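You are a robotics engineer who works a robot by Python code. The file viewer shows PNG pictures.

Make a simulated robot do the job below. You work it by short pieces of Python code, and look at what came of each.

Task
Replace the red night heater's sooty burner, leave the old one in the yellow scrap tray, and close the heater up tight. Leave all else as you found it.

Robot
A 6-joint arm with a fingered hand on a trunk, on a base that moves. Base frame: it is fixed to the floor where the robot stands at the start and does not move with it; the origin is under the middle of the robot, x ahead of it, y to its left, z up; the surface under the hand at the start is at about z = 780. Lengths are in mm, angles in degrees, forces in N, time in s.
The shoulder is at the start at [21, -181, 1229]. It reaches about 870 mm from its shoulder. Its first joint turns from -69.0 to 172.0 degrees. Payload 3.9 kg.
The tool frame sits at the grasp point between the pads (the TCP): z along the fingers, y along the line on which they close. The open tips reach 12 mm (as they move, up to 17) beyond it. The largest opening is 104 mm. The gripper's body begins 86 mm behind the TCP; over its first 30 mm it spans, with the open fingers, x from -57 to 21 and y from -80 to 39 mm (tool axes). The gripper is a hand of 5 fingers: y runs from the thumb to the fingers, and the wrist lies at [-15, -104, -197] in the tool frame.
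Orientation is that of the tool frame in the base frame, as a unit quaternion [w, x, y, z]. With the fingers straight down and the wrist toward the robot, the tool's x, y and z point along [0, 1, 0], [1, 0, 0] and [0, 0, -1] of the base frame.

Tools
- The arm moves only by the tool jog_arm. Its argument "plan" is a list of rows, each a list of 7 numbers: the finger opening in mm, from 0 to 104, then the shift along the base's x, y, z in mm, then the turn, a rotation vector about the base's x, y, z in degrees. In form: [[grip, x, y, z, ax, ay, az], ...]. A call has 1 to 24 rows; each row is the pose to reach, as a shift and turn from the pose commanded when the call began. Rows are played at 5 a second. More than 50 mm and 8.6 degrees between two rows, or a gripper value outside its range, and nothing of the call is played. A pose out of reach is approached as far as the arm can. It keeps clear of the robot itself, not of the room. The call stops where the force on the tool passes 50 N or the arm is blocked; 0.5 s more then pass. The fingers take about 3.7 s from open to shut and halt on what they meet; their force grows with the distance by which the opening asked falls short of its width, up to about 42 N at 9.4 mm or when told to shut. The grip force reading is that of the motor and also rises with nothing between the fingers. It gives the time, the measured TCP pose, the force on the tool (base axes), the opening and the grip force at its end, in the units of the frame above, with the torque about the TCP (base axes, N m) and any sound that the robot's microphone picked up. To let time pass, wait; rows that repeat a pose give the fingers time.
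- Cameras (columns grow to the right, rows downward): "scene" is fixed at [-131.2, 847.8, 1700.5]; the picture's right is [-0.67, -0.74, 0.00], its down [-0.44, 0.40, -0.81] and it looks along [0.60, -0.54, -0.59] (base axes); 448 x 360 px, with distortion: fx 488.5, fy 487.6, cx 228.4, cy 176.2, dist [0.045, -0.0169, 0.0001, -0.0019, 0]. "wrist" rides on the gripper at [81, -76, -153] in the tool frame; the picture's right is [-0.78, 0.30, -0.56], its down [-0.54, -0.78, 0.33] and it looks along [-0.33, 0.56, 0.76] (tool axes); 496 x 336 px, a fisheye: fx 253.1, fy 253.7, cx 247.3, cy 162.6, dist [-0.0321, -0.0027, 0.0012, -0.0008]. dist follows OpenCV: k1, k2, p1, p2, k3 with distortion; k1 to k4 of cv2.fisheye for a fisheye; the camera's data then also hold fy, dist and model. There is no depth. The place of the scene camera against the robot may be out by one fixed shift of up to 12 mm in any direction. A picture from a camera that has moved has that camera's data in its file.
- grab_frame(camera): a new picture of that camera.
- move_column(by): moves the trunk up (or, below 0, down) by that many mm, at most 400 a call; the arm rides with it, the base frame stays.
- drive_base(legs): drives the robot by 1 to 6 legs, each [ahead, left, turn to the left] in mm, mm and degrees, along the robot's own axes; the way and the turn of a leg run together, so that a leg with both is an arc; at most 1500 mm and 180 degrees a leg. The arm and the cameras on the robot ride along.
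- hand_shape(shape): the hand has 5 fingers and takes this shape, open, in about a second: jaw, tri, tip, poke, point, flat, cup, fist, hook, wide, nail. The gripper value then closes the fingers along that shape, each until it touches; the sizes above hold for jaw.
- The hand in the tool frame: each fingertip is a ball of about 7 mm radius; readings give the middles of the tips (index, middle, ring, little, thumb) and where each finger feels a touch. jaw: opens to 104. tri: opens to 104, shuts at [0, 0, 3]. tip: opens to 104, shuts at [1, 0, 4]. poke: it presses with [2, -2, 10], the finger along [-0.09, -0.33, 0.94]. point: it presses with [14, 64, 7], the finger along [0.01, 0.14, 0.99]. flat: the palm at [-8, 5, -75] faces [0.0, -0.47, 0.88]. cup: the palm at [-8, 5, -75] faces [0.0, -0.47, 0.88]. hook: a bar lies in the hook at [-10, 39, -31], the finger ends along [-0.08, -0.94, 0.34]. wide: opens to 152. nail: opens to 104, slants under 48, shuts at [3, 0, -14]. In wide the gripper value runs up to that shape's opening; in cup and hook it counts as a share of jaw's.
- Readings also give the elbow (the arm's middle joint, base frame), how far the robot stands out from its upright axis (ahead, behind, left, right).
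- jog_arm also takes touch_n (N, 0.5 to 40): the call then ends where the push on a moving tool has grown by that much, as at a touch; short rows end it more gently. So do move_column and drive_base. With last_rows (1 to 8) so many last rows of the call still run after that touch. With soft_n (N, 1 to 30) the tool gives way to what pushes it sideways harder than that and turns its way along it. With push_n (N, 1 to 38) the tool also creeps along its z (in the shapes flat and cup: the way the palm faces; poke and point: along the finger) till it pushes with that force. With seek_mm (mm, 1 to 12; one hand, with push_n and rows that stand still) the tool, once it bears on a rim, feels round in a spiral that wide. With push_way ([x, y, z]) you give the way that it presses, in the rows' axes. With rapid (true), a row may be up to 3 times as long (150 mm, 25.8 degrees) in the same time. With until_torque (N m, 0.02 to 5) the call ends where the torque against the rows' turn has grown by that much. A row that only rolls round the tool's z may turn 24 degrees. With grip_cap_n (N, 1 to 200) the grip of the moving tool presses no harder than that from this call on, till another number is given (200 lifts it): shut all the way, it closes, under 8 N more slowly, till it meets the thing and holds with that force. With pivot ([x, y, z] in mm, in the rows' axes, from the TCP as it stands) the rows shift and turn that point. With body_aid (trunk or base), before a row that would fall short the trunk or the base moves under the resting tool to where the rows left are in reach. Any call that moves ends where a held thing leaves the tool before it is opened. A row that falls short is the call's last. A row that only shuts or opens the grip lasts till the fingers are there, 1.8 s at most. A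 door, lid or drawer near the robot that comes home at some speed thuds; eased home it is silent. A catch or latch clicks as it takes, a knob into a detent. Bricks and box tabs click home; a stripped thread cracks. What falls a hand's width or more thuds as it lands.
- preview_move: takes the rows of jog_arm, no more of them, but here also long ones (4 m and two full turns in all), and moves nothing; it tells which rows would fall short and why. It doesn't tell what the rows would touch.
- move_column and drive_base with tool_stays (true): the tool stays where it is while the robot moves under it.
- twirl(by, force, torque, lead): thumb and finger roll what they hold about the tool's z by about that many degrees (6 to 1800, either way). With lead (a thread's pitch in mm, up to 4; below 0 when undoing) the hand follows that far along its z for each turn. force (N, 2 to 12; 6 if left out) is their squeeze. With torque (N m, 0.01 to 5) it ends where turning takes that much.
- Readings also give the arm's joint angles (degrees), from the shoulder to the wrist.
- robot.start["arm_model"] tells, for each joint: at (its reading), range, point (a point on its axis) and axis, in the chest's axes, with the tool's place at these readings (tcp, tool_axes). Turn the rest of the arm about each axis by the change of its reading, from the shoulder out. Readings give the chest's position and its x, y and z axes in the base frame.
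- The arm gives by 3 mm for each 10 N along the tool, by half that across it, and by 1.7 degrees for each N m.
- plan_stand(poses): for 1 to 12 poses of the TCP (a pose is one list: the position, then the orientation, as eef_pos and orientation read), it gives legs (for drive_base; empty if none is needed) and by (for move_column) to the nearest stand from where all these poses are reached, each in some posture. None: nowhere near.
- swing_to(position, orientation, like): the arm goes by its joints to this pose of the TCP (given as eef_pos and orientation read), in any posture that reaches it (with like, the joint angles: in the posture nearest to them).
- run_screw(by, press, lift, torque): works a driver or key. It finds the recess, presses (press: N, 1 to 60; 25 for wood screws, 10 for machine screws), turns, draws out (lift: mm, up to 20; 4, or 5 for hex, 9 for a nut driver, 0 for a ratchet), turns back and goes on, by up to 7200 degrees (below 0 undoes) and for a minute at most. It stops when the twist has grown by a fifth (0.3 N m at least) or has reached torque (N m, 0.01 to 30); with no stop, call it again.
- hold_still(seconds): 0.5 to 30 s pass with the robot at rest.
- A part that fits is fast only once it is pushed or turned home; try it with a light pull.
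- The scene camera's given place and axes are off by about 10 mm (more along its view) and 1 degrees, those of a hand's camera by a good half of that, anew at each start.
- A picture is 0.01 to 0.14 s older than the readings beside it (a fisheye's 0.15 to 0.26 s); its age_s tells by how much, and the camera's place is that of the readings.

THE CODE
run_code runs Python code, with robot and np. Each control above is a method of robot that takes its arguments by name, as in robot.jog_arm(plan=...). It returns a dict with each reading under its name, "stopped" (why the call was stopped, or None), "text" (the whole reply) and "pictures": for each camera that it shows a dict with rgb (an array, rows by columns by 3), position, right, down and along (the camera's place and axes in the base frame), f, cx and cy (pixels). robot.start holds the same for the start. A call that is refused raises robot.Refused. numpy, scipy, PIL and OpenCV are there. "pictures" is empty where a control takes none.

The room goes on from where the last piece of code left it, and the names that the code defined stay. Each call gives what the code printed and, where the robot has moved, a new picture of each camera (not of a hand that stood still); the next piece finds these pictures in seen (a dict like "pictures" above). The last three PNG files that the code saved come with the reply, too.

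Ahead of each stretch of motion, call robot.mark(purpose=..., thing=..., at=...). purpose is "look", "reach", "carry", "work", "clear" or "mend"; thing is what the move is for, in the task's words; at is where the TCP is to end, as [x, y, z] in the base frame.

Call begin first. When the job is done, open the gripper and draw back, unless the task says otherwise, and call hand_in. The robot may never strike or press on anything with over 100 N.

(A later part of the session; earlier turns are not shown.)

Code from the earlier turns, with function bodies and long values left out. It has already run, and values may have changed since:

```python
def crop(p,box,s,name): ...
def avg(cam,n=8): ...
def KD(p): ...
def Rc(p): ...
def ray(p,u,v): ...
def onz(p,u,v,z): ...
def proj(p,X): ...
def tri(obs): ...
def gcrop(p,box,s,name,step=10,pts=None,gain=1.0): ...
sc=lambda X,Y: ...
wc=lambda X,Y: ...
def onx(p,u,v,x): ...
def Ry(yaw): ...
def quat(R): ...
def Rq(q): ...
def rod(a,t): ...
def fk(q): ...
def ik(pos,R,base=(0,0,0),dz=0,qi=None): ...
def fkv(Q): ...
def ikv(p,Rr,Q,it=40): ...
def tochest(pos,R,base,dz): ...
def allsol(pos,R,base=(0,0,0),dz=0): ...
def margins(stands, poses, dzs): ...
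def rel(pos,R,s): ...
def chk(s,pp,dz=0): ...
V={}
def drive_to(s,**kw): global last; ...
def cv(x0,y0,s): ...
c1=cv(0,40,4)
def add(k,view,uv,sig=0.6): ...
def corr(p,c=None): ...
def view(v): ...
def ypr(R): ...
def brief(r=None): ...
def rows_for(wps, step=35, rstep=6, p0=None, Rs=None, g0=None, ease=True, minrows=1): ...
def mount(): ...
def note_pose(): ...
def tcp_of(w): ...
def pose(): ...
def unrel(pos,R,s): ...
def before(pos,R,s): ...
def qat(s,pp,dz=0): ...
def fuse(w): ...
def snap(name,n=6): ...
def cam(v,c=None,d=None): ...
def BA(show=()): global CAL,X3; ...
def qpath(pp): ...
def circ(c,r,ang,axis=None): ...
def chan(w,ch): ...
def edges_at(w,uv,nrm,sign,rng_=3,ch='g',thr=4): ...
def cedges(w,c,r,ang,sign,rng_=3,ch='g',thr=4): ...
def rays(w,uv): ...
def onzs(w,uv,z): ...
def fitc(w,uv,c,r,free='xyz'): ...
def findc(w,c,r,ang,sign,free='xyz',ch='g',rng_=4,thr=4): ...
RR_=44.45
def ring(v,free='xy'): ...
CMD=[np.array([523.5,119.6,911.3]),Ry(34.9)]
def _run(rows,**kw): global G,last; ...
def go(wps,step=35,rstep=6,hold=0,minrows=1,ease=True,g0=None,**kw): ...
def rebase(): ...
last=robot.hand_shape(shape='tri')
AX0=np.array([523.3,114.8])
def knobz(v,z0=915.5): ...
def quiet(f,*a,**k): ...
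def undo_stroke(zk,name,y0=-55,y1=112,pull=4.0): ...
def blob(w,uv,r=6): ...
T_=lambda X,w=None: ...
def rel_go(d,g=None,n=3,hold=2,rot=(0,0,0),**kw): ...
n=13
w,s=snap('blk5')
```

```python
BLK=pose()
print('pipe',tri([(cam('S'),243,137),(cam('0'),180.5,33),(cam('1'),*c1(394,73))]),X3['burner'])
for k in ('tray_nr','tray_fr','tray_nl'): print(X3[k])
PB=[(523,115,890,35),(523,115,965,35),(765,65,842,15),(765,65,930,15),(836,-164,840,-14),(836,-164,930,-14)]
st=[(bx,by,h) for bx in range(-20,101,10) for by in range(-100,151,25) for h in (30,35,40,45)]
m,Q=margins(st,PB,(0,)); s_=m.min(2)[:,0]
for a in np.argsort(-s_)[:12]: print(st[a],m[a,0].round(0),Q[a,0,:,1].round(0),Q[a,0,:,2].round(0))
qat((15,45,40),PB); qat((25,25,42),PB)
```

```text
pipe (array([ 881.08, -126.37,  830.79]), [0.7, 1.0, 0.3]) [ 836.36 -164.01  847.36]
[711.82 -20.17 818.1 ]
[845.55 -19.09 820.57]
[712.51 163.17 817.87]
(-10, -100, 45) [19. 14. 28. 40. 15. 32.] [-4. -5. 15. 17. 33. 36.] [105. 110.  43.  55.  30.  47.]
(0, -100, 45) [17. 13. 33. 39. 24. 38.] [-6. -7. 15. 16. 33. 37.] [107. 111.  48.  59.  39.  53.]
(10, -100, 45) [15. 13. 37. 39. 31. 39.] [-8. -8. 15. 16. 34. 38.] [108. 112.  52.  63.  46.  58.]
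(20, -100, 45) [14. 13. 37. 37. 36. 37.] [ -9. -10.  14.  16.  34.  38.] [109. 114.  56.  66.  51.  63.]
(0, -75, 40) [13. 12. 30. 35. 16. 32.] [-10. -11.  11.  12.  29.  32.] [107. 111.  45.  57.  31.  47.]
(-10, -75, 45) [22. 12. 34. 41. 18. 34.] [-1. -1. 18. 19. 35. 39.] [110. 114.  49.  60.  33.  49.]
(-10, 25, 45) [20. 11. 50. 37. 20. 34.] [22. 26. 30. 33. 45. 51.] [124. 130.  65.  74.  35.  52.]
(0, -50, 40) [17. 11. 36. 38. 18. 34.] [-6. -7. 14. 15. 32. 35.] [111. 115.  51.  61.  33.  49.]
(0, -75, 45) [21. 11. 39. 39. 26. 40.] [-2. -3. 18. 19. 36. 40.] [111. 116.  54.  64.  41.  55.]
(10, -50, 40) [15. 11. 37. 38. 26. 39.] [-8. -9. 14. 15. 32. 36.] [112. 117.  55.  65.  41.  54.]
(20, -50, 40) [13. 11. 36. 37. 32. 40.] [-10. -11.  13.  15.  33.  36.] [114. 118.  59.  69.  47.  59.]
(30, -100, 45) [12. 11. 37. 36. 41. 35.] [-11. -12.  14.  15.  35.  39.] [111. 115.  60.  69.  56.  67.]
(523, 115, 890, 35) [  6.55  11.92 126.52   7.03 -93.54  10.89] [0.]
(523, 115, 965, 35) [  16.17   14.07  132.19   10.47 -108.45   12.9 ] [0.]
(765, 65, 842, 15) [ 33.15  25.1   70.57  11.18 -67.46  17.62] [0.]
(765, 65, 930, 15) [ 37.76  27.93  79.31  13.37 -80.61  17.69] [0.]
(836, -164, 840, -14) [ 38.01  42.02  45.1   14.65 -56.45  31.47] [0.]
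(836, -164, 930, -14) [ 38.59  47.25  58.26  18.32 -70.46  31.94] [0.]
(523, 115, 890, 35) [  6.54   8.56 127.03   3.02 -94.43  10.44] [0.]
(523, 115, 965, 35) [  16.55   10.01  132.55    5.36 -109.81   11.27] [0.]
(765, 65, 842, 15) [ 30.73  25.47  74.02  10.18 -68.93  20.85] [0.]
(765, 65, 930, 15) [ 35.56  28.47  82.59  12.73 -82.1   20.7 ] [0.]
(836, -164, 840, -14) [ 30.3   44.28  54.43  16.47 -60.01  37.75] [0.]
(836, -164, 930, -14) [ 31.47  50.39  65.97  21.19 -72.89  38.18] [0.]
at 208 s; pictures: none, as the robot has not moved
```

```python
SB=(12,0,43)
robot.mark(purpose='clear',thing="burner's thumb screw",at=[456,416,910])
_run([[38,0,0,0,0,0,0]])
snap('blk6')
p=CMD[0].copy()
robot.mark(purpose='reach',thing="sooty burner",at=[523,115,892])
pb,Rb=before((523,116,950),Ry(35),SB)
go([(p+[0,0,35],Ry(35),40),(p+[-15,-35,75],Ry(35),40),(pb,Rb,42)],step=22)
drive_to(SB); rebase()
w,s=snap('ob0'); print(ring('ob0')[:3])
gcrop(w,(140,150,280,280),7,'b.png',gain=1.8)
```

```text
time: 209.9; eef_pos: [455.5, 416.2, 865.7]; force: [0.2, 0.1, 0.4]; mean force: [0.2, -0.11, 0.22]; wrist_torque: [-0.02, -0.01, 0.01]; gripper_width: 38.6; grasp_force: 0.0; fingertips: [[8.7, 25.1, 4.3], [-7.3, 27.4, 3.8], [-25.4, -6.8, -56.6], [-36.9, -7.8, -63.5], [-0.6, -26.9, 2.9]]; joint angles: [39.7, -10.0, 0.0, 71.6, -14.1, -72.6, 8.6]; joints allow a turn about the tool's z of: [80.0, -80.0] | yaw,tilt (34.82, [-0.05, -0.1]) | stopped: None
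   cmd [456.24 416.32 865.75] meas [455.93 416.39 865.68]
time: 213.7; eef_pos: [376.6, 215.5, 949.5]; force: [0.3, 0.4, 1.0]; wrist_torque: [-0.02, -0.01, -0.01]; gripper_width: 41.8; grasp_force: 0.1; fingertips: [[8.6, 27.7, 4.1], [-7.5, 28.2, 4.1], [-25.2, -6.9, -55.3], [-36.3, -7.3, -62.2], [-0.2, -28.8, 2.4]]; joint angles: [18.9, 6.2, 0.0, 126.1, 1.2, -106.0, 8.8]; joints allow a turn about the tool's z of: [40.0, -90.0] | yaw,tilt (32.26, [-0.2, 0.11]) | stopped: None
   cmd [379.06 215.   950.  ] meas [377.46 215.14 949.6 ]
time: 215.8
eef_pos: [523.0, 114.7, 949.7]
orientation: [-0.002, 0.46, 0.888, -0.002]
force: [0.3, 0.0, 0.3]
wrist_torque: [0.0, -0.03, -0.01]
gripper_width: 41.8
grasp_force: 0.1
shape: tri
fingertips: [[8.6, 27.7, 4.1], [-7.5, 28.2, 4.1], [-25.2, -6.9, -55.3], [-36.3, -7.3, -62.2], [-0.2, -28.8, 2.4]]
joint angles: [18.9, 6.3, 0.0, 126.0, 1.2, -106.0, 8.8]
elbow: [261.1, -65.1, 921.4]
trunk travel left (down, up): [-334.0, 123.0]
robot x, y, heading: [7.0, -4.9, 43.2]
stands out: [519.0, 310.0, 285.0, 330.0]
chest position: [-1.9, -19.1, 1229.5]
chest axes: [[0.7301, 0.682, -0.0423], [-0.6825, 0.7309, 0.0032], [0.0331, 0.0265, 0.9991]]
(array([523.97, 112.79, 877.  ,  44.45]), 0.1, 55)
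at 216 s; pictures: scene, wrist, b.png
```

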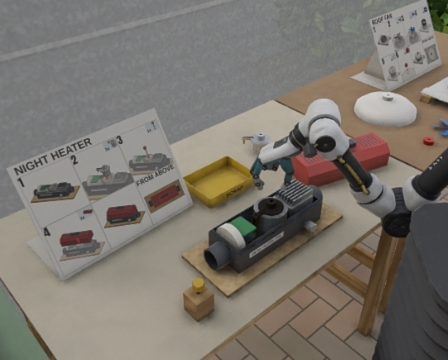

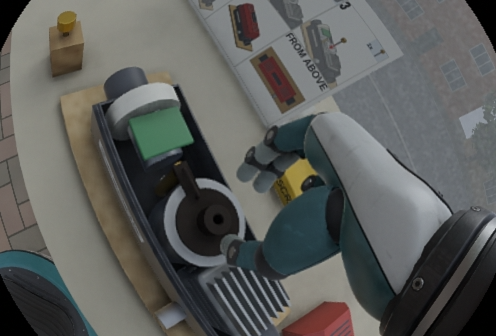

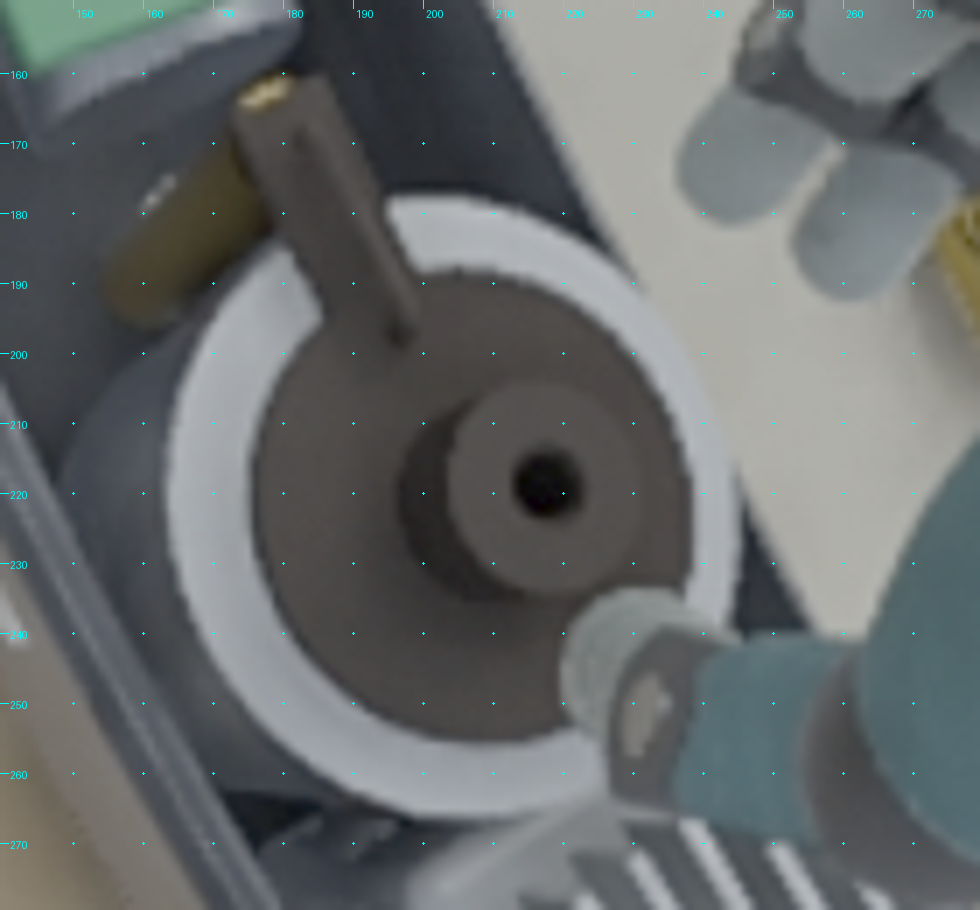

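```python
go([((524,113.3,891.8),Ry(35),38)],step=9,hold=2,touch_n=4) if False else go([((524,113.3,891.8),Ry(35),38)],step=9,hold=2)
w,s=snap('ob1'); wv=cam('ob1'); a=ring('ob1','xyz'); print(a[:3],'ring in tool',T_(a[0][:3]))
e=T_(a[0][:3])
if np.hypot(e[0],e[1])<2.2:
    _run([[0,0,0,0,0,0,0]]*2,grip_cap_n=20)
    w,s=snap('ob2'); wv=cam('ob2'); a=ring('ob2','xyz'); print(a[:3],'ring in tool',T_(a[0][:3]))
gcrop(w,(160,120,310,280),6,'b.png',gain=1.8)
```

```text
time: 218.1; eef_pos: [524.2, 114.2, 893.9]; force: [0.1, -0.6, 5.3]; mean force: [-0.68, 0.21, 4.84]; wrist_torque: [-0.06, 0.15, 0.01]; gripper_width: 38.9; grasp_force: 0.1; fingertips: [[8.7, 26.7, 4.2], [-8.0, 25.6, 4.5], [-25.2, -6.9, -55.3], [-36.3, -7.3, -62.2], [-0.3, -27.7, 3.5]]; touch: [-, -, -, -, [3.7, -30.2, 12.0]]; joint angles: [11.6, 6.1, 0.0, 122.1, 0.4, -94.4, 9.0]; joints allow a turn about the tool's z of: [40.0, -100.0] | yaw,tilt (35.08, [0.41, 0.04]) | stopped: None
   cmd [524.  113.3 891.8] meas [523.84 114.05 893.95]
(array([522.68, 114.79, 878.15,  44.45]), 0.12, 55) ring in tool [ 1.34 -0.59 15.79]
time: 219.9; eef_pos: [524.0, 114.5, 893.4]; force: [-1.0, 0.8, 3.8]; mean force: [-0.88, -0.02, 5.14]; wrist_torque: [0.0, 0.1, 0.04]; gripper_width: 20.6; grasp_force: 20.0; fingertips: [[8.5, 14.3, 2.9], [-10.6, 14.1, 2.8], [-25.2, -6.8, -61.7], [-36.3, -8.6, -68.2], [0.5, -18.9, 2.4]]; touch: [[5.3, 12.0, 3.8], [-7.3, 11.2, 2.7], -, -, [-0.1, -15.1, 4.4]]; joint angles: [11.5, 6.1, 0.0, 122.1, 0.5, -94.3, 9.0]; joints allow a turn about the tool's z of: [40.0, -100.0] | yaw,tilt (35.23, [0.2, -0.11]) | stopped: None
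   cmd [524.  113.3 891.8] meas [523.65 114.35 893.45]
(array([522.84, 115.01, 877.81,  44.45]), 0.08, 55) ring in tool [ 1.06 -0.31 15.64]
at 220 s; pictures: scene, wrist, b.png
```

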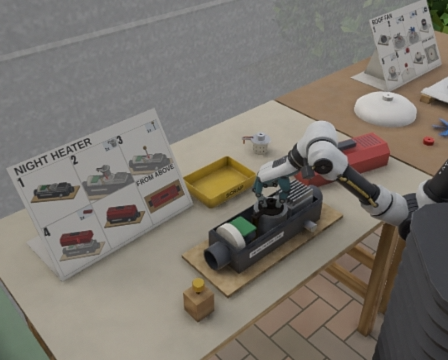

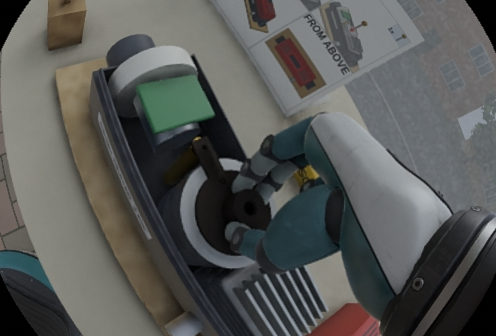

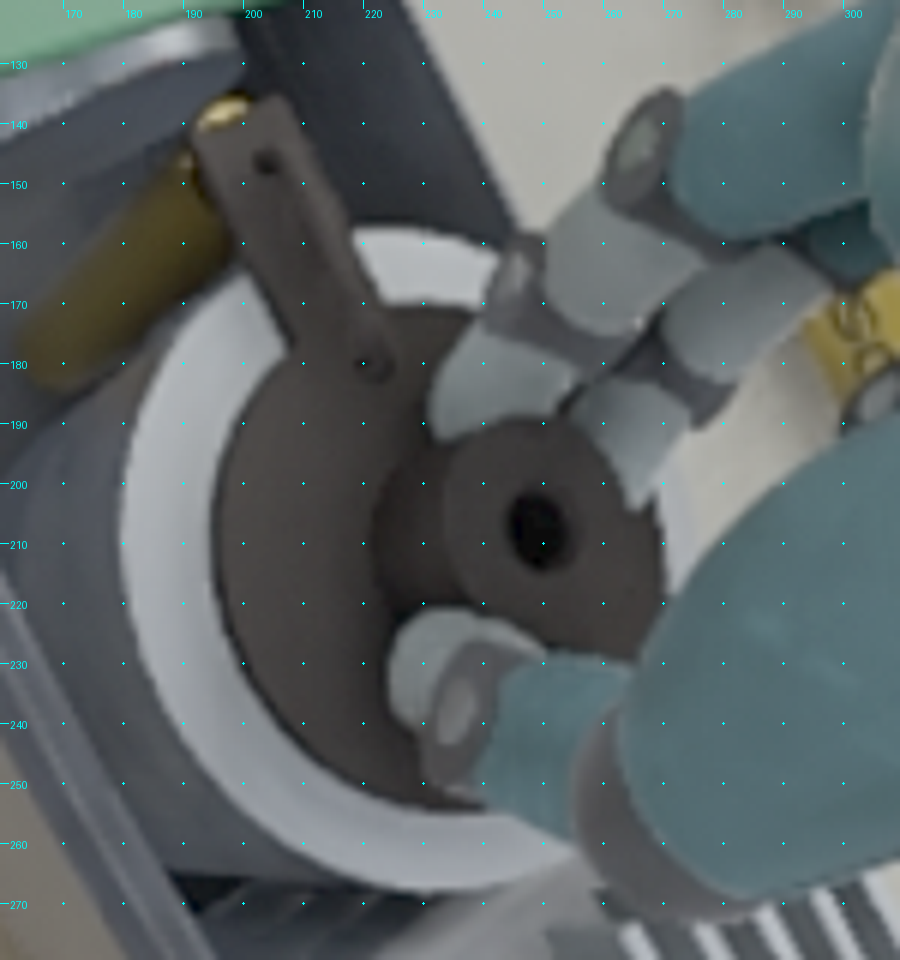

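```python
OB_GRIP=pose()
robot.mark(purpose='carry',thing="sooty burner",at=[775,70,846])
_run([[0,0,0,z,0,0,0] for z in (1.5,3,4.5,6,7.5,7.5,7.5)])
w,s=snap('ob3'); wv=cam('ob3')
gcrop(w,(160,120,310,280),6,'b.png',gain=1.8)
```

```text
time: 221.4; eef_pos: [523.9, 115.0, 899.7]; force: [-0.3, 1.3, -1.6]; mean force: [-0.07, 0.73, -1.68]; wrist_torque: [0.0, -0.02, -0.01]; gripper_width: 17.9; grasp_force: 20.3; fingertips: [[8.5, 13.9, 3.6], [-9.4, 15.4, 3.2], [-24.5, -4.0, -66.1], [-36.9, -5.2, -71.3], [0.6, -19.1, 3.5]]; touch: [[5.7, 9.8, 2.6], [-8.1, 10.6, 3.5], -, -, [-0.3, -15.2, 2.6]]; joint angles: [12.3, 6.0, 0.0, 122.5, 0.3, -95.5, 8.9]; joints allow a turn about the tool's z of: [40.0, -100.0] | yaw,tilt (35.23, [0.2, -0.11]) | stopped: None
   cmd [524.  113.3 899.3] meas [523.84 115.04 899.21]
at 221 s; pictures: scene, wrist, b.png
```

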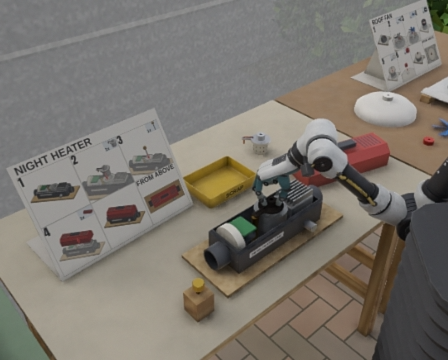

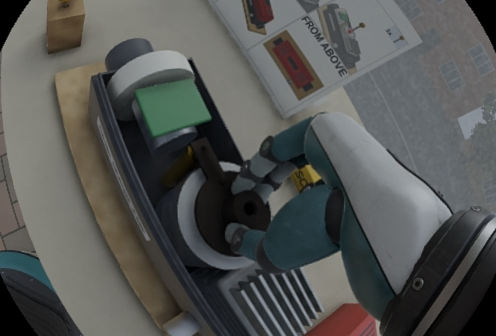

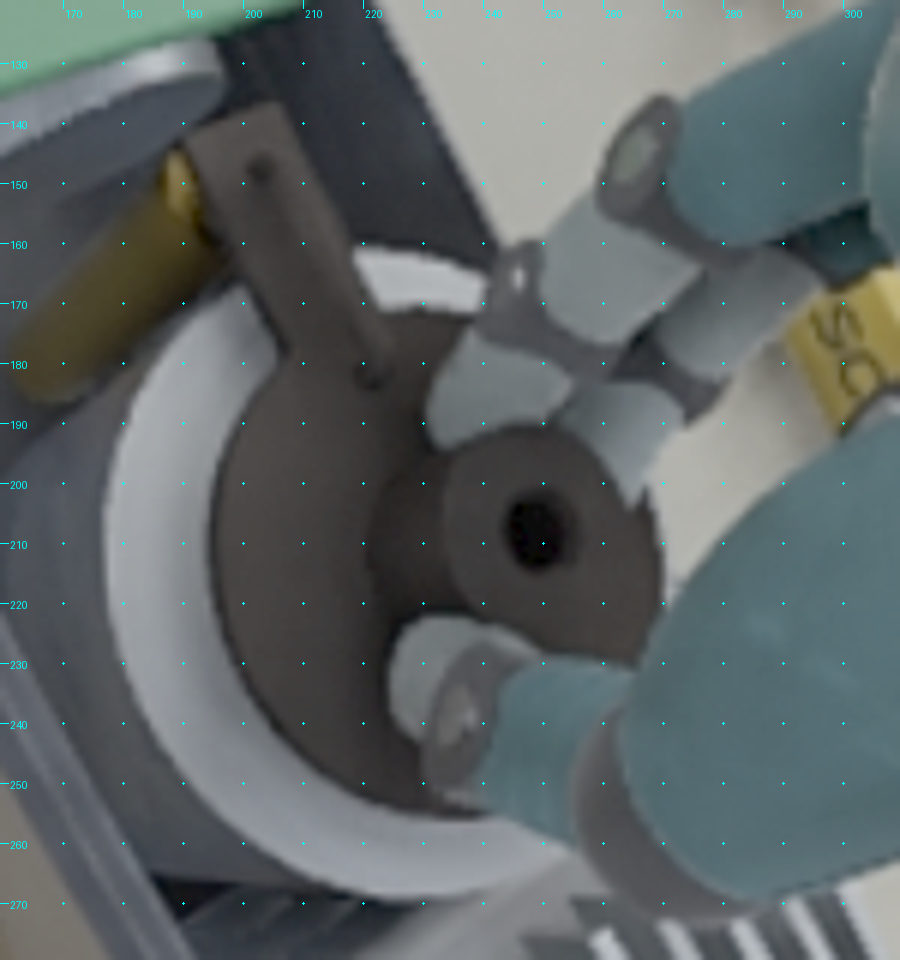

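```python
go([((524,113.6,952),Ry(35),0)],step=9,hold=1)
snap('ob4')
go([((545,112,962),Ry(34),0),((740,66,945),Ry(17),0),((772,60,905),Ry(15),0),((772,60,856),Ry(15),0)],step=24,hold=1)
w,s=snap('ob5')
gcrop(V['ob4'][0],(140,120,310,280),6,'b.png',gain=1.8)
gcrop(s,(240,180,300,240),14,'a.png',step=5,gain=1.6)
```

```text
time: 223.3; eef_pos: [523.9, 114.5, 951.3]; force: [-0.4, -0.5, -1.8]; wrist_torque: [0.01, -0.01, 0.02]; gripper_width: 17.4; grasp_force: 19.9; fingertips: [[9.1, 13.6, 4.7], [-9.4, 15.4, 3.2], [-24.5, -4.0, -66.1], [-36.9, -5.2, -71.3], [-0.8, -19.2, 3.0]]; touch: [[6.1, 9.6, 3.9], [-8.1, 9.9, 4.0], -, -, [-1.9, -15.3, 2.7]]; joint angles: [19.0, 6.1, 0.0, 126.1, 0.8, -105.8, 8.4]; joints allow a turn about the tool's z of: [40.0, -90.0] | yaw,tilt (35.23, [0.31, -0.16]) | stopped: None
   cmd [524.  113.6 952. ] meas [523.8  115.28 951.58]
time: 227.5; eef_pos: [770.4, 60.1, 854.2]; force: [0.2, 0.1, -1.9]; wrist_torque: [0.02, 0.01, 0.01]; gripper_width: 19.0; grasp_force: 19.8; fingertips: [[7.4, 14.1, 2.9], [-9.4, 13.6, 2.7], [-24.5, -4.0, -66.1], [-36.9, -5.2, -71.3], [-1.1, -20.3, 2.7]]; touch: [[4.7, 10.1, 2.7], [-9.3, 9.5, 3.2], -, -, [-1.9, -15.7, 2.9]]; joint angles: [37.0, 24.0, 0.0, 67.6, 7.9, -68.6, 19.5]; joints allow a turn about the tool's z of: [70.0, -60.0] | yaw,tilt (15.28, [0.11, -0.23]) | stopped: None
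   cmd [772.  60. 856.] meas [770.9   60.8  854.55]
at 227 s; pictures: scene, wrist, b.png, a.png
```

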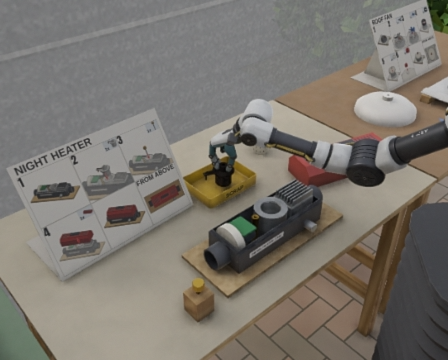

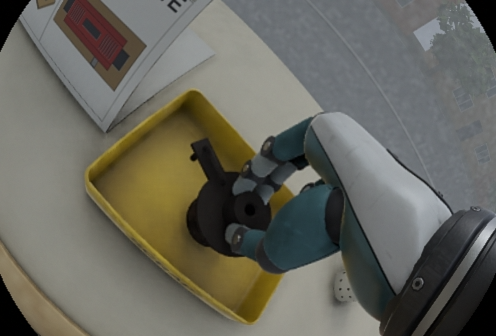

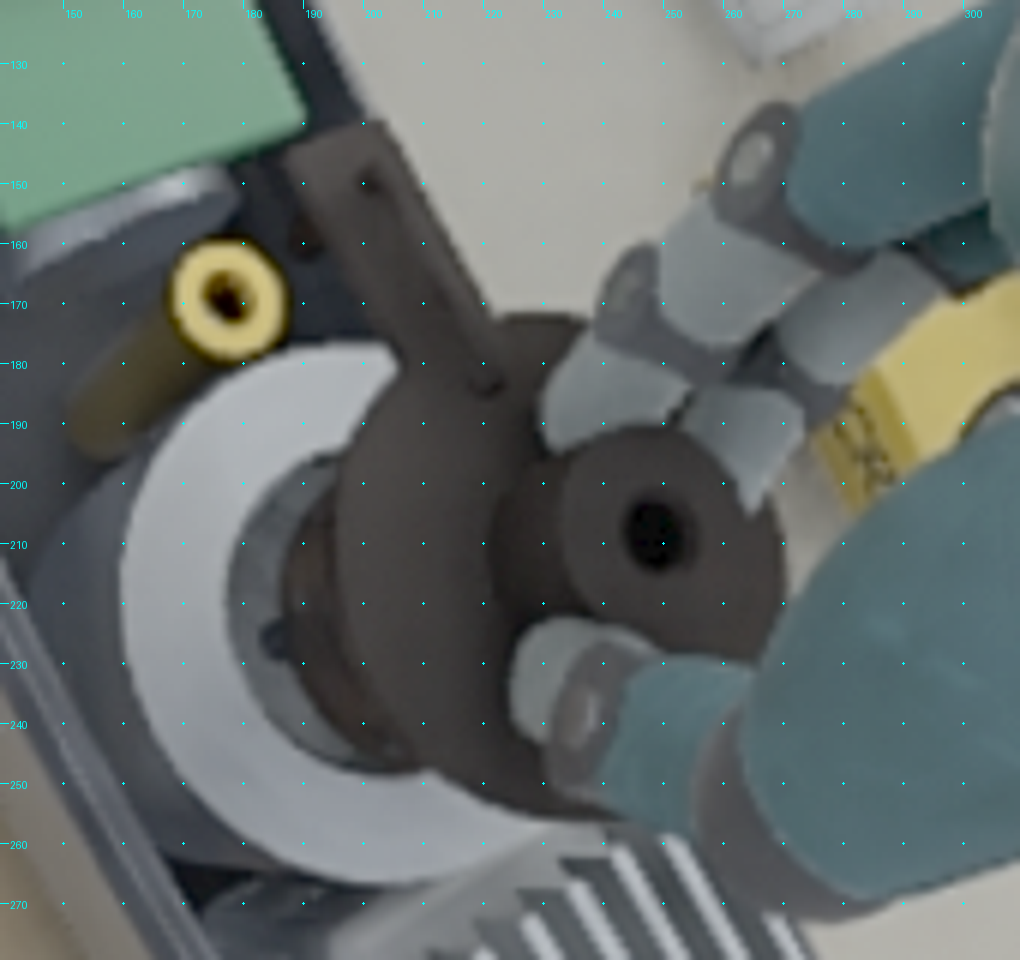

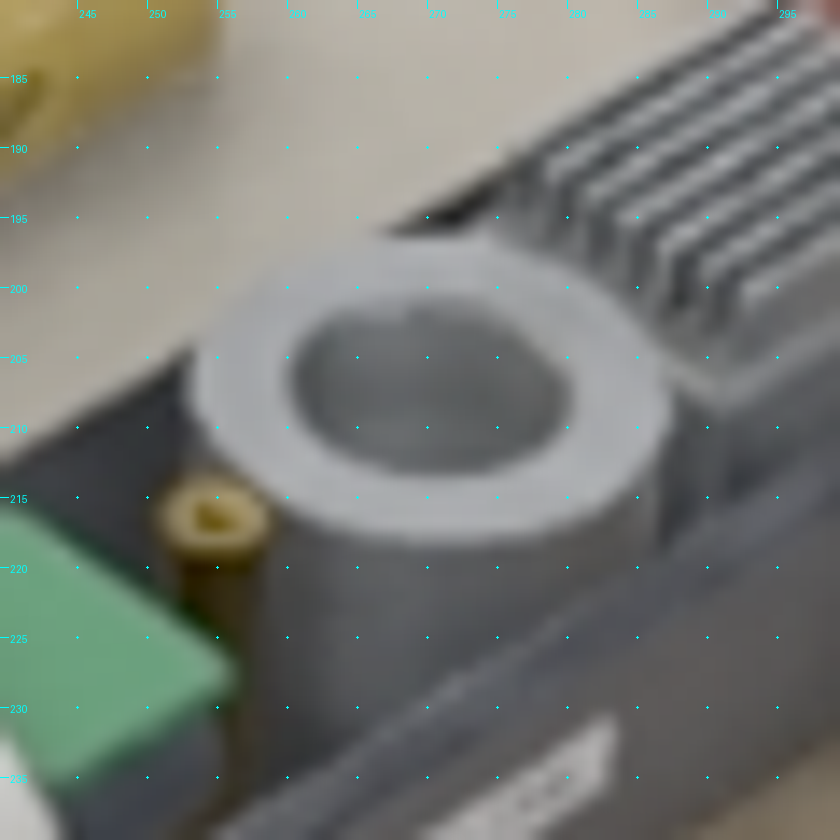

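```python
_run([[0,0,0,-2.5*(i+1),0,0,0] for i in range(8)],touch_n=2.2,grip_cap_n=10)
TRAYZ=CMD[0][2]
if last['stopped']:
    robot.mark(purpose='clear',thing="sooty burner",at=[772,60,890])
    _run([[40,0,0,0.5,0,0,0]])
    snap('ob6')
    p=CMD[0].copy()
    robot.mark(purpose='reach',thing="new burner",at=[836,-164,841])
    go([(p+[0,0,35],Ry(15),42),(p+[8,-35,60],Ry(10),42),((832,-150,900),Ry(-13),42),((836.4,-164,880),Ry(-14),42)],step=18,hold=2)
    w,s=snap('nb0')
    gcrop(w,(150,130,300,280),7,'b.png',gain=1.0)
```

```text
time: 229.2; eef_pos: [772.2, 62.0, 846.1]; force: [-0.5, -0.4, -0.9]; wrist_torque: [0.01, -0.01, 0.01]; gripper_width: 20.1; grasp_force: 9.9; fingertips: [[9.5, 14.4, 3.9], [-9.1, 15.0, 3.8], [-24.5, -4.0, -66.1], [-36.9, -5.2, -71.3], [-1.1, -20.3, 2.7]]; touch: [[5.7, 11.0, 3.4], [-8.3, 10.7, 3.8], -, -, [-1.3, -14.4, 3.7]]; joint angles: [37.0, 23.7, 0.0, 65.9, 7.7, -66.9, 19.3]; joints allow a turn about the tool's z of: [70.0, -60.0]; stopped in row 6: the force on the tool changed by as much as was asked; the commanded pose now lies on the row's line, as far along as the tool got | yaw,tilt (15.28, [0.11, -0.23]) | stopped: stopped in row 6: the force on the tool changed by as much as was asked; the commanded pose now lies on the row's line, as far along as the tool got
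   cmd [772.64  61.54 845.25] meas [772.64  61.54 845.25]
time: 230.8; eef_pos: [771.4, 60.5, 845.7]; force: [0.3, -1.7, 0.9]; wrist_torque: [0.03, 0.0, 0.05]; gripper_width: 40.5; grasp_force: 0.1; fingertips: [[9.0, 26.6, 4.1], [-9.2, 26.8, 4.0], [-25.4, -8.1, -56.8], [-36.0, -8.8, -63.6], [0.2, -29.1, 3.5]]; joint angles: [36.9, 23.6, 0.0, 65.9, 7.6, -66.9, 19.4]; joints allow a turn about the tool's z of: [70.0, -60.0] | yaw,tilt (15.11, [0.27, -0.21]) | stopped: None
   cmd [772.64  61.54 845.75] meas [771.25  61.14 845.56]
time: 235.7; eef_pos: [835.5, -165.6, 879.8]; force: [0.0, 0.5, 0.2]; mean force: [0.04, -0.36, -0.03]; wrist_torque: [-0.04, -0.03, 0.02]; gripper_width: 41.5; grasp_force: 0.0; fingertips: [[9.8, 27.4, 4.8], [-8.4, 27.2, 3.5], [-25.4, -7.1, -55.8], [-35.6, -9.0, -62.2], [0.2, -29.1, 3.5]]; joint angles: [35.3, 44.2, 0.0, 56.1, 14.2, -66.1, 37.7]; joints allow a turn about the tool's z of: [40.0, -50.0] | yaw,tilt (-14.38, [0.02, 0.16]) | stopped: None
   cmd [ 836.4 -164.   880. ] meas [ 835.78 -165.1   879.01]
at 236 s; pictures: scene, wrist, b.png
```

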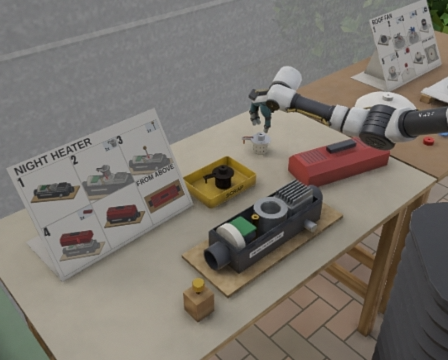

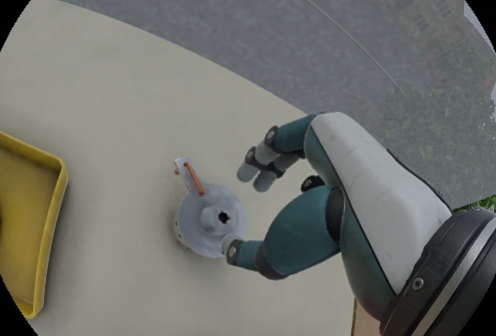

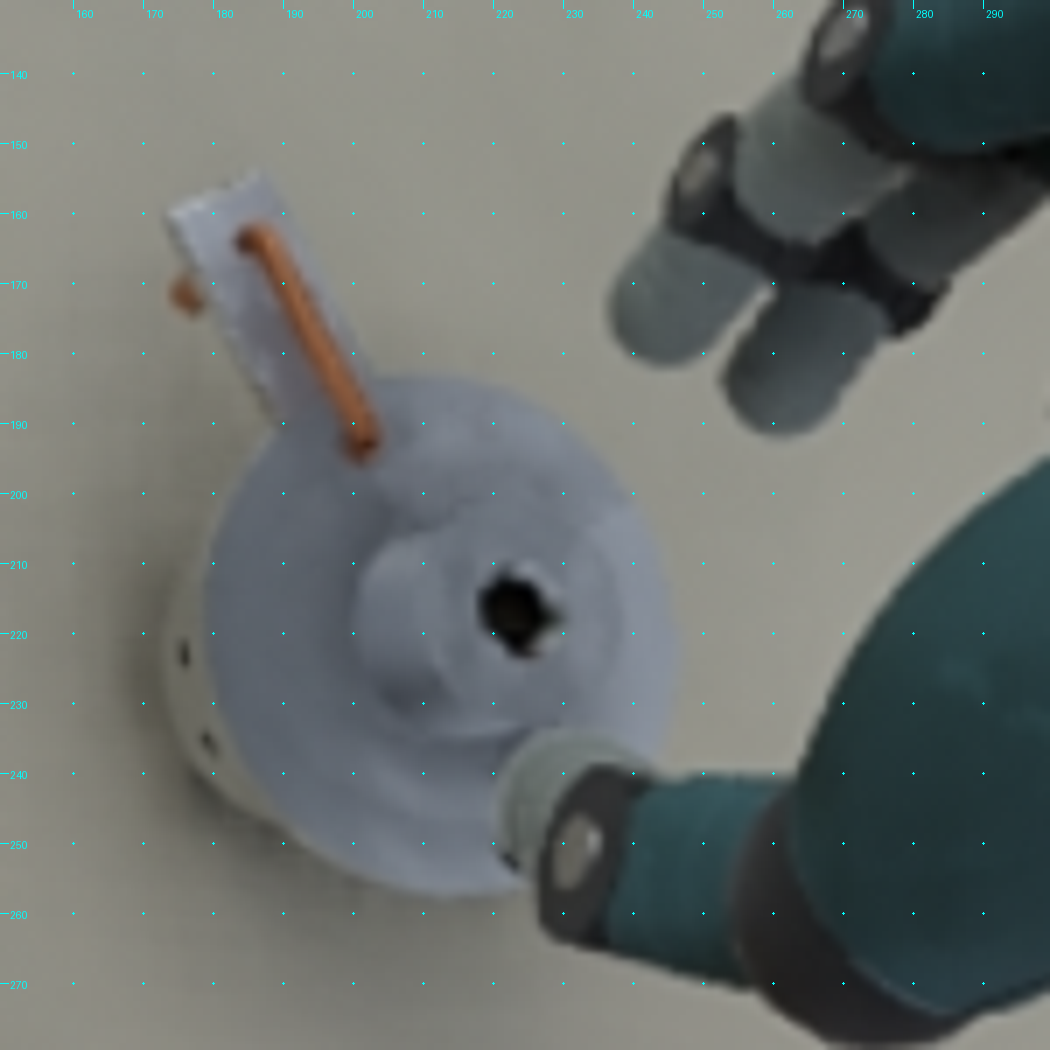

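```python
_chan=chan
def chan(w,ch):
    if ch=='b': a=w['rgb'].astype(float); return (a[...,2]-a[...,0])*2
    return _chan(w,ch)
# old burner seated
for v in ('ob0','ob1','ob2'):
    w=cam(v); a=ring(v,'xyz')[0]; ang=np.arange(110,240,3.)
    if v=='ob0': ang=np.r_[np.arange(-60,70,3.)]
    print(v,a,findc(w,(a[0],a[1],a[2]+(4 if v=='ob0' else 0)),34.2,ang,1,'r')[:3])
w=cam('ob4'); a=ring('ob4','xyz'); a=findc(w,a[0][:3],RR_,np.arange(80,250,3.),-1,'xyz'); print('ring',a[:3]); a=a[0]
print('bore',findc(w,a[:3],27,np.arange(100,230,3.),1,'r')[:3])
for z in (0,-2,-4): X=onz(w,177.6,169.3,a[2]+z); d=X-a[:3]; print('socket',z,X,np.hypot(*d[:2]),np.degrees(np.arctan2(d[1],d[0])))
print('socket tri',tri([(w,177.6,169.3),(cam('S'),254.7,216.3)]))
w=cam('ob2'); a=ring('ob2','xyz')[0]; o2=cv(160,120,6)
A,B=onz(w,*o2(191,141),a[2]+4),onz(w,*o2(282,94),a[2]+4); d=(A+B)/2-a[:3]; print('old tab',np.linalg.norm(A-B),np.hypot(*d[:2]),np.degrees(np.arctan2(d[1],d[0])))
wv=cam('nb0'); n0=cv(150,130,7)
f=findc(wv,(836.4,-164,830),34,np.r_[np.arange(-100,20,3.),np.arange(60,200,3.)],-1,'xyz',ch='b'); print('flange',f[:3],T_(f[0][:3]))
f2_=findc(wv,(836.4,-164,830),34,np.r_[np.arange(-100,20,3.),np.arange(60,200,3.)],-1,'xyr',ch='b'); print('flange',f2_[:3])
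A,B=onz(wv,*n0(164,212),831),onz(wv,*n0(264,170),831); d=(A+B)/2-f2_[0][:3]; print('new tab',np.linalg.norm(A-B),np.hypot(*d[:2]),np.degrees(np.arctan2(d[1],d[0])))
print('hole',onz(wv,223.8,216.8,847.5),tri([(wv,223.8,216.8),(cam('1'),*c1(451,141)),(cam('0'),186.7,46.1)]))
```

```text
ob0 [523.93 112.78 877.16  44.45] (array([523.93, 112.78, 881.16,  33.71]), 0.23, 43)
ob1 [522.68 114.79 878.15  44.45] (array([522.68, 114.79, 878.15,  33.62]), 0.24, 38)
ob2 [522.84 115.01 877.81  44.45] (array([522.84, 115.01, 877.81,  33.7 ]), 0.46, 44)
ring (array([522.49, 115.83, 880.92,  44.45]), 0.1, 57)
bore (array([522.49, 115.83, 880.92,  27.6 ]), 0.2, 44)
socket 0 [522.64 171.98 880.92] 56.14414494977774 89.84243415508683
socket -2 [523.6  172.29 878.92] 56.46488827870385 88.87605223529081
socket -4 [524.55 172.6  876.92] 56.80151070453548 87.92085532760682
socket tri (array([522.98, 172.08, 879.58]), [0.3, 0.3])
old tab 16.021523642694866 62.50132439099293 90.34176294086375
flange (array([ 834.12, -164.35,  829.57,   34.  ]), 0.13, 87) [ 0.16 -1.76 49.45]
flange (array([ 834.01, -164.15,  830.  ,   33.93]), 0.15, 87)
new tab 15.686018682989031 63.766469434270526 42.664948914250125
hole [ 833.88 -164.1   847.5 ] (array([ 834.1 , -163.98,  849.22]), [0.9, 0.6, 0.5])
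at 236 s; pictures: none, as the robot has not moved
```

```python
def flange(v,c,ang=None):
    w=cam(v); y=ypr(w['R'])[0]
    return findc(w,c,34,y+np.arange(78,200,3.) if ang is None else ang,-1,'xy',ch='b')
d=np.array([834,-164.2,843.3])-Ry(-14)@np.array([0,-.8,0])-wv['tcp']; print(d)
go([(CMD[0]+d,Ry(-14),38)],step=7,hold=2)
w,s=snap('nb1'); wv=cam('nb1'); f=flange('nb1',(834,-164.2,830)); e=T_(f[0][:3]); print(f[:3],e)
if np.hypot(e[0],e[1]+.8)<1.8 and not last.get('touch'):
    _run([[0,0,0,0,0,0,0]]*2,grip_cap_n=16)
    w,s=snap('nb2'); wv=cam('nb2'); f=flange('nb2',(834,-164.2,830)); print(f[:3],T_(f[0][:3]))
gcrop(w,(160,120,310,280),6,'b.png',pts=f[3])
```

```text
[ -1.     0.71 -35.71]
time: 238.2; eef_pos: [835.7, -163.4, 845.1]; force: [0.2, -0.1, 0.4]; mean force: [-0.22, -0.2, 0.03]; wrist_torque: [-0.02, -0.02, -0.02]; gripper_width: 39.3; grasp_force: 0.1; fingertips: [[9.5, 26.2, 3.6], [-8.5, 27.0, 4.3], [-25.4, -7.1, -55.8], [-35.6, -9.0, -62.2], [-0.5, -26.7, 3.2]]; joint angles: [35.2, 41.9, 0.0, 51.1, 12.3, -60.8, 38.0]; joints allow a turn about the tool's z of: [30.0, -40.0] | yaw,tilt (-14.29, [0.0, 0.0]) | stopped: None
   cmd [ 835.4  -163.29  844.29] meas [ 835.56 -162.86  843.99]
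(array([ 833.95, -164.24,  830.  ,   34.  ]), 0.15, 37) [-1.75 -1.21 13.99]
time: 240.2; eef_pos: [835.9, -163.3, 845.3]; force: [-0.5, -0.2, 1.0]; mean force: [0.11, 0.08, 0.2]; wrist_torque: [-0.01, -0.04, 0.01]; gripper_width: 16.5; grasp_force: 11.0; fingertips: [[8.8, 14.6, 4.4], [-8.6, 16.5, 3.9], [-25.1, -7.7, -61.8], [-36.6, -7.3, -68.7], [0.0, -17.7, 3.0]]; touch: [[5.9, 10.2, 3.7], [-8.9, 12.0, 4.4], -, -, [0.1, -13.2, 3.7]]; joint angles: [35.2, 41.9, 0.0, 51.1, 12.3, -60.8, 38.0]; joints allow a turn about the tool's z of: [30.0, -40.0] | yaw,tilt (-14.29, [0.0, 0.0]) | stopped: None
   cmd [ 835.4  -163.29  844.29] meas [ 835.75 -162.79  844.2 ]
(array([ 834.7 , -163.94,  830.  ,   34.  ]), 0.15, 41) [-1.38 -0.73 14.2 ]
at 240 s; pictures: scene, wrist, b.png
```

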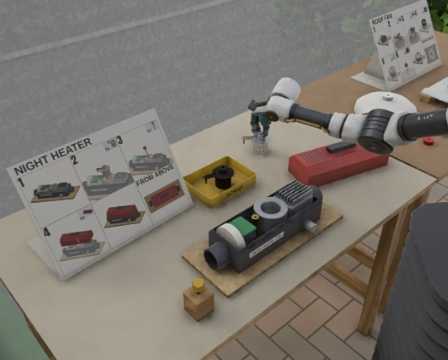

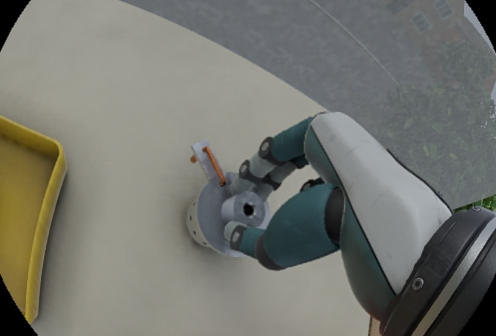

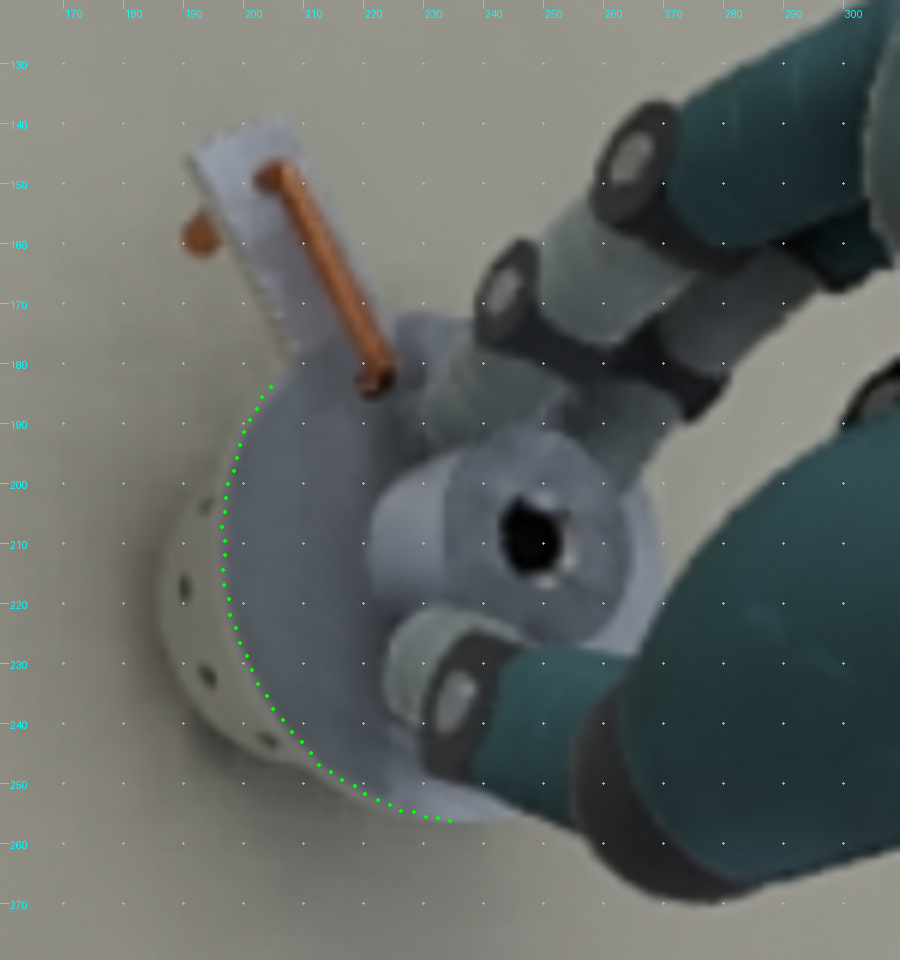

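```python
robot.mark(purpose='carry',thing="new burner",at=[524,115,895])
p=CMD[0].copy()
go([(p+[0,0,12],Ry(-14),0)],step=5,minrows=3)
go([(p+[-5,5,65],Ry(-13),0),((760,-90,950),Ry(-3),0),((620,60,968),Ry(22),0),((530,110,966),Ry(32.5),0),((524.3,114.2,950),Ry(33),0)],step=26,hold=2)
w,s=snap('nb3'); wv=cam('nb3')
gcrop(w,(150,125,290,275),7,'b.png')
gcrop(s,(240,165,300,230),14,'a.png',step=5,gain=1.3)
```

```text
time: 241.4; eef_pos: [835.4, -164.6, 857.1]; force: [-0.4, 0.3, -2.1]; wrist_torque: [0.0, 0.01, 0.01]; gripper_width: 16.3; grasp_force: 16.3; fingertips: [[8.8, 14.6, 4.4], [-8.1, 17.3, 5.1], [-24.8, -4.1, -65.5], [-37.8, -6.3, -70.5], [0.0, -17.7, 3.0]]; touch: [[5.7, 10.0, 3.7], [-7.4, 12.1, 5.5], -, -, [-1.3, -13.3, 2.7]]; joint angles: [34.8, 42.8, 0.0, 53.4, 13.1, -63.0, 38.1]; joints allow a turn about the tool's z of: [40.0, -50.0] | yaw,tilt (-14.22, [0.02, 0.16]) | stopped: None
   cmd [ 835.4  -163.29  856.29] meas [ 835.17 -164.73  856.66]
time: 247.3; eef_pos: [523.6, 113.4, 949.9]; force: [0.3, -0.9, -1.7]; wrist_torque: [-0.02, 0.05, 0.03]; gripper_width: 16.5; grasp_force: 15.8; fingertips: [[8.8, 14.6, 4.4], [-8.4, 16.2, 3.8], [-24.8, -4.1, -65.5], [-37.8, -6.3, -70.5], [1.2, -18.5, 3.4]]; touch: [[5.3, 9.1, 4.2], [-7.3, 12.1, 3.9], -, -, [0.4, -13.0, 2.5]]; joint angles: [18.9, 5.0, 0.0, 125.8, -1.7, -105.8, 9.7]; joints allow a turn about the tool's z of: [40.0, -90.0] | yaw,tilt (32.46, [-0.1, 0.06]) | stopped: None
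   cmd [524.3 114.2 950. ] meas [523.54 113.93 949.59]
at 247 s; pictures: scene, wrist, b.png, a.png
```

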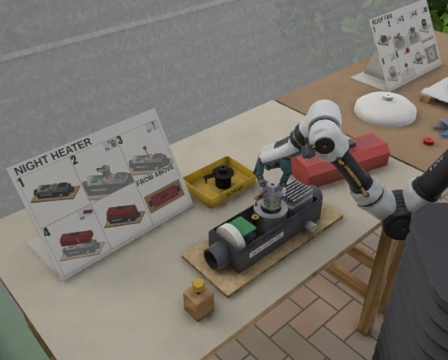

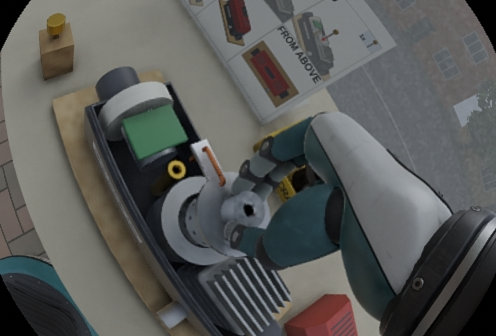

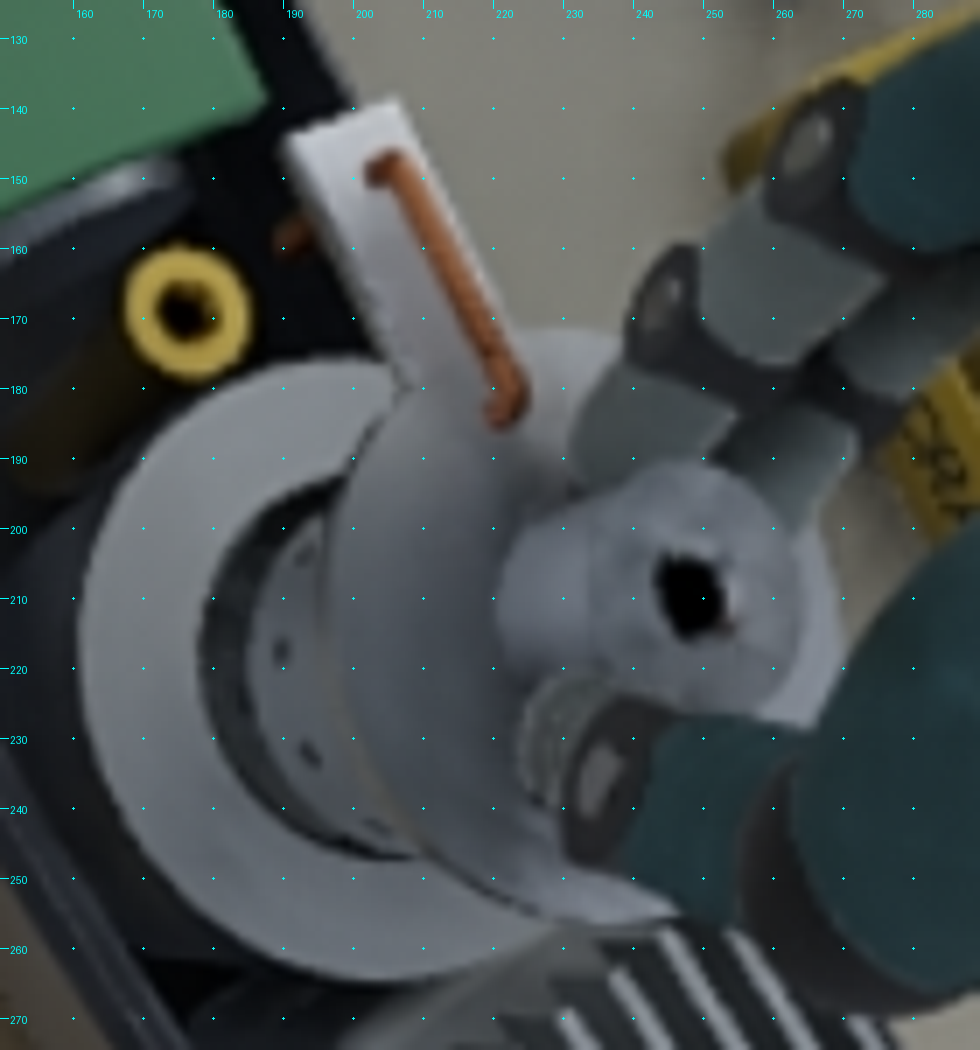

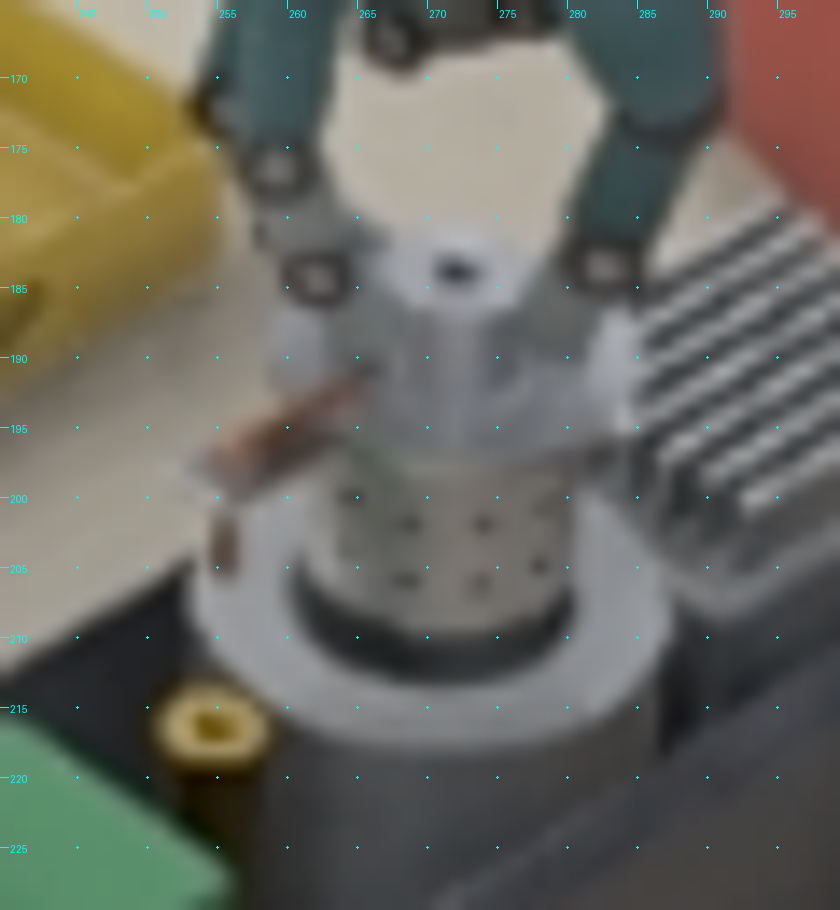

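```python
w2=cam('nb2'); fl=flange('nb2',(834.7,-164,830))[0]
bt=findc(w2,(fl[0],fl[1],780.5),26,-14+np.arange(85,190,3.),-1,'r',thr=1.5); print('foot',bt[:3]); RB=bt[0][3]
bt2=findc(w2,(fl[0],fl[1],780.5),RB,-14+np.arange(85,190,3.),-1,'xy',thr=1.5); print(T_(bt2[0][:3],w2))
o,d=ray(w2,*o2(200,238))
for z in (812,810,808,806): X=o+d*(z-o[2])/d[2]; e=X-fl[:3]; print('pipe tip',z,np.hypot(*e[:2]),np.degrees(np.arctan2(e[1],e[0])),T_(X,w2))
def seat(v,zt=22.2+14):
    w=cam(v); y=ypr(w['R'])[0]
    a=findc(w,(*AX0,877.5),RR_,np.arange(112,250,3.),-1,'xy'); b=findc(w,(*AX0,877.5),27.6,np.arange(120,225,3.),1,'xy')
    print('ring',a[:3],'bore',b[:3])
    ft=findc(w,w['tcp']+w['R']@[-1,-.7,63.7],RB,y+np.arange(90,185,3.),-1,'xy'); print('foot',ft[:3],T_(ft[0][:3],w))
    so=findc(w,(a[0][0]+.5,a[0][1]+56.2,876.5),9,np.arange(0,360,8.),-1,'xyr',ch='y'); print('socket',so[:3])
    return a[0],ft[0],so[0]
a,ft,so=seat('nb3')
n3=cv(150,125,7)
for z in (34,36,38): print('pipe tip',onz(wv,*n3(293,241),wv['tcp'][2]-z))
A,B=onz(wv,*n3(284,138),wv['tcp'][2]-14.2),onz(wv,*n3(396,96),wv['tcp'][2]-14.2); print('tab end',(A+B)/2,'boss hole',onz(wv,*n3(698,597),wv['tcp'][2]+3.8))
```

```text
foot (array([ 834.69, -163.93,  780.5 ,   23.84]), 0.19, 35)
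[-1.56 -0.83 63.7 ]
pipe tip 812 55.382028461977065 43.36519032123814 [45.38 28.92 32.23]
pipe tip 810 55.68112654474442 42.193647768197586 [45.01 30.03 34.23]
pipe tip 808 56.00325010620753 41.035102449277076 [44.64 31.15 36.23]
pipe tip 806 56.34800425980504 39.89027033133766 [44.27 32.27 38.22]
ring (array([524.01, 115.42, 877.5 ,  44.45]), 0.1, 46) bore (array([523.82, 115.36, 877.5 ,  27.6 ]), 0.11, 35)
foot (array([522.82, 113.23, 885.89,  23.84]), 0.19, 32) [-0.3  -0.89 63.7 ]
socket (array([524.86, 171.8 , 876.5 ,   9.5 ]), 0.1, 45)
pipe tip [523.36 168.74 915.59]
pipe tip [524.48 169.04 913.59]
pipe tip [525.61 169.33 911.59]
tab end [525.43 176.35 935.39] boss hole [522.82 112.18 953.39]
at 247 s; pictures: none, as the robot has not moved
```

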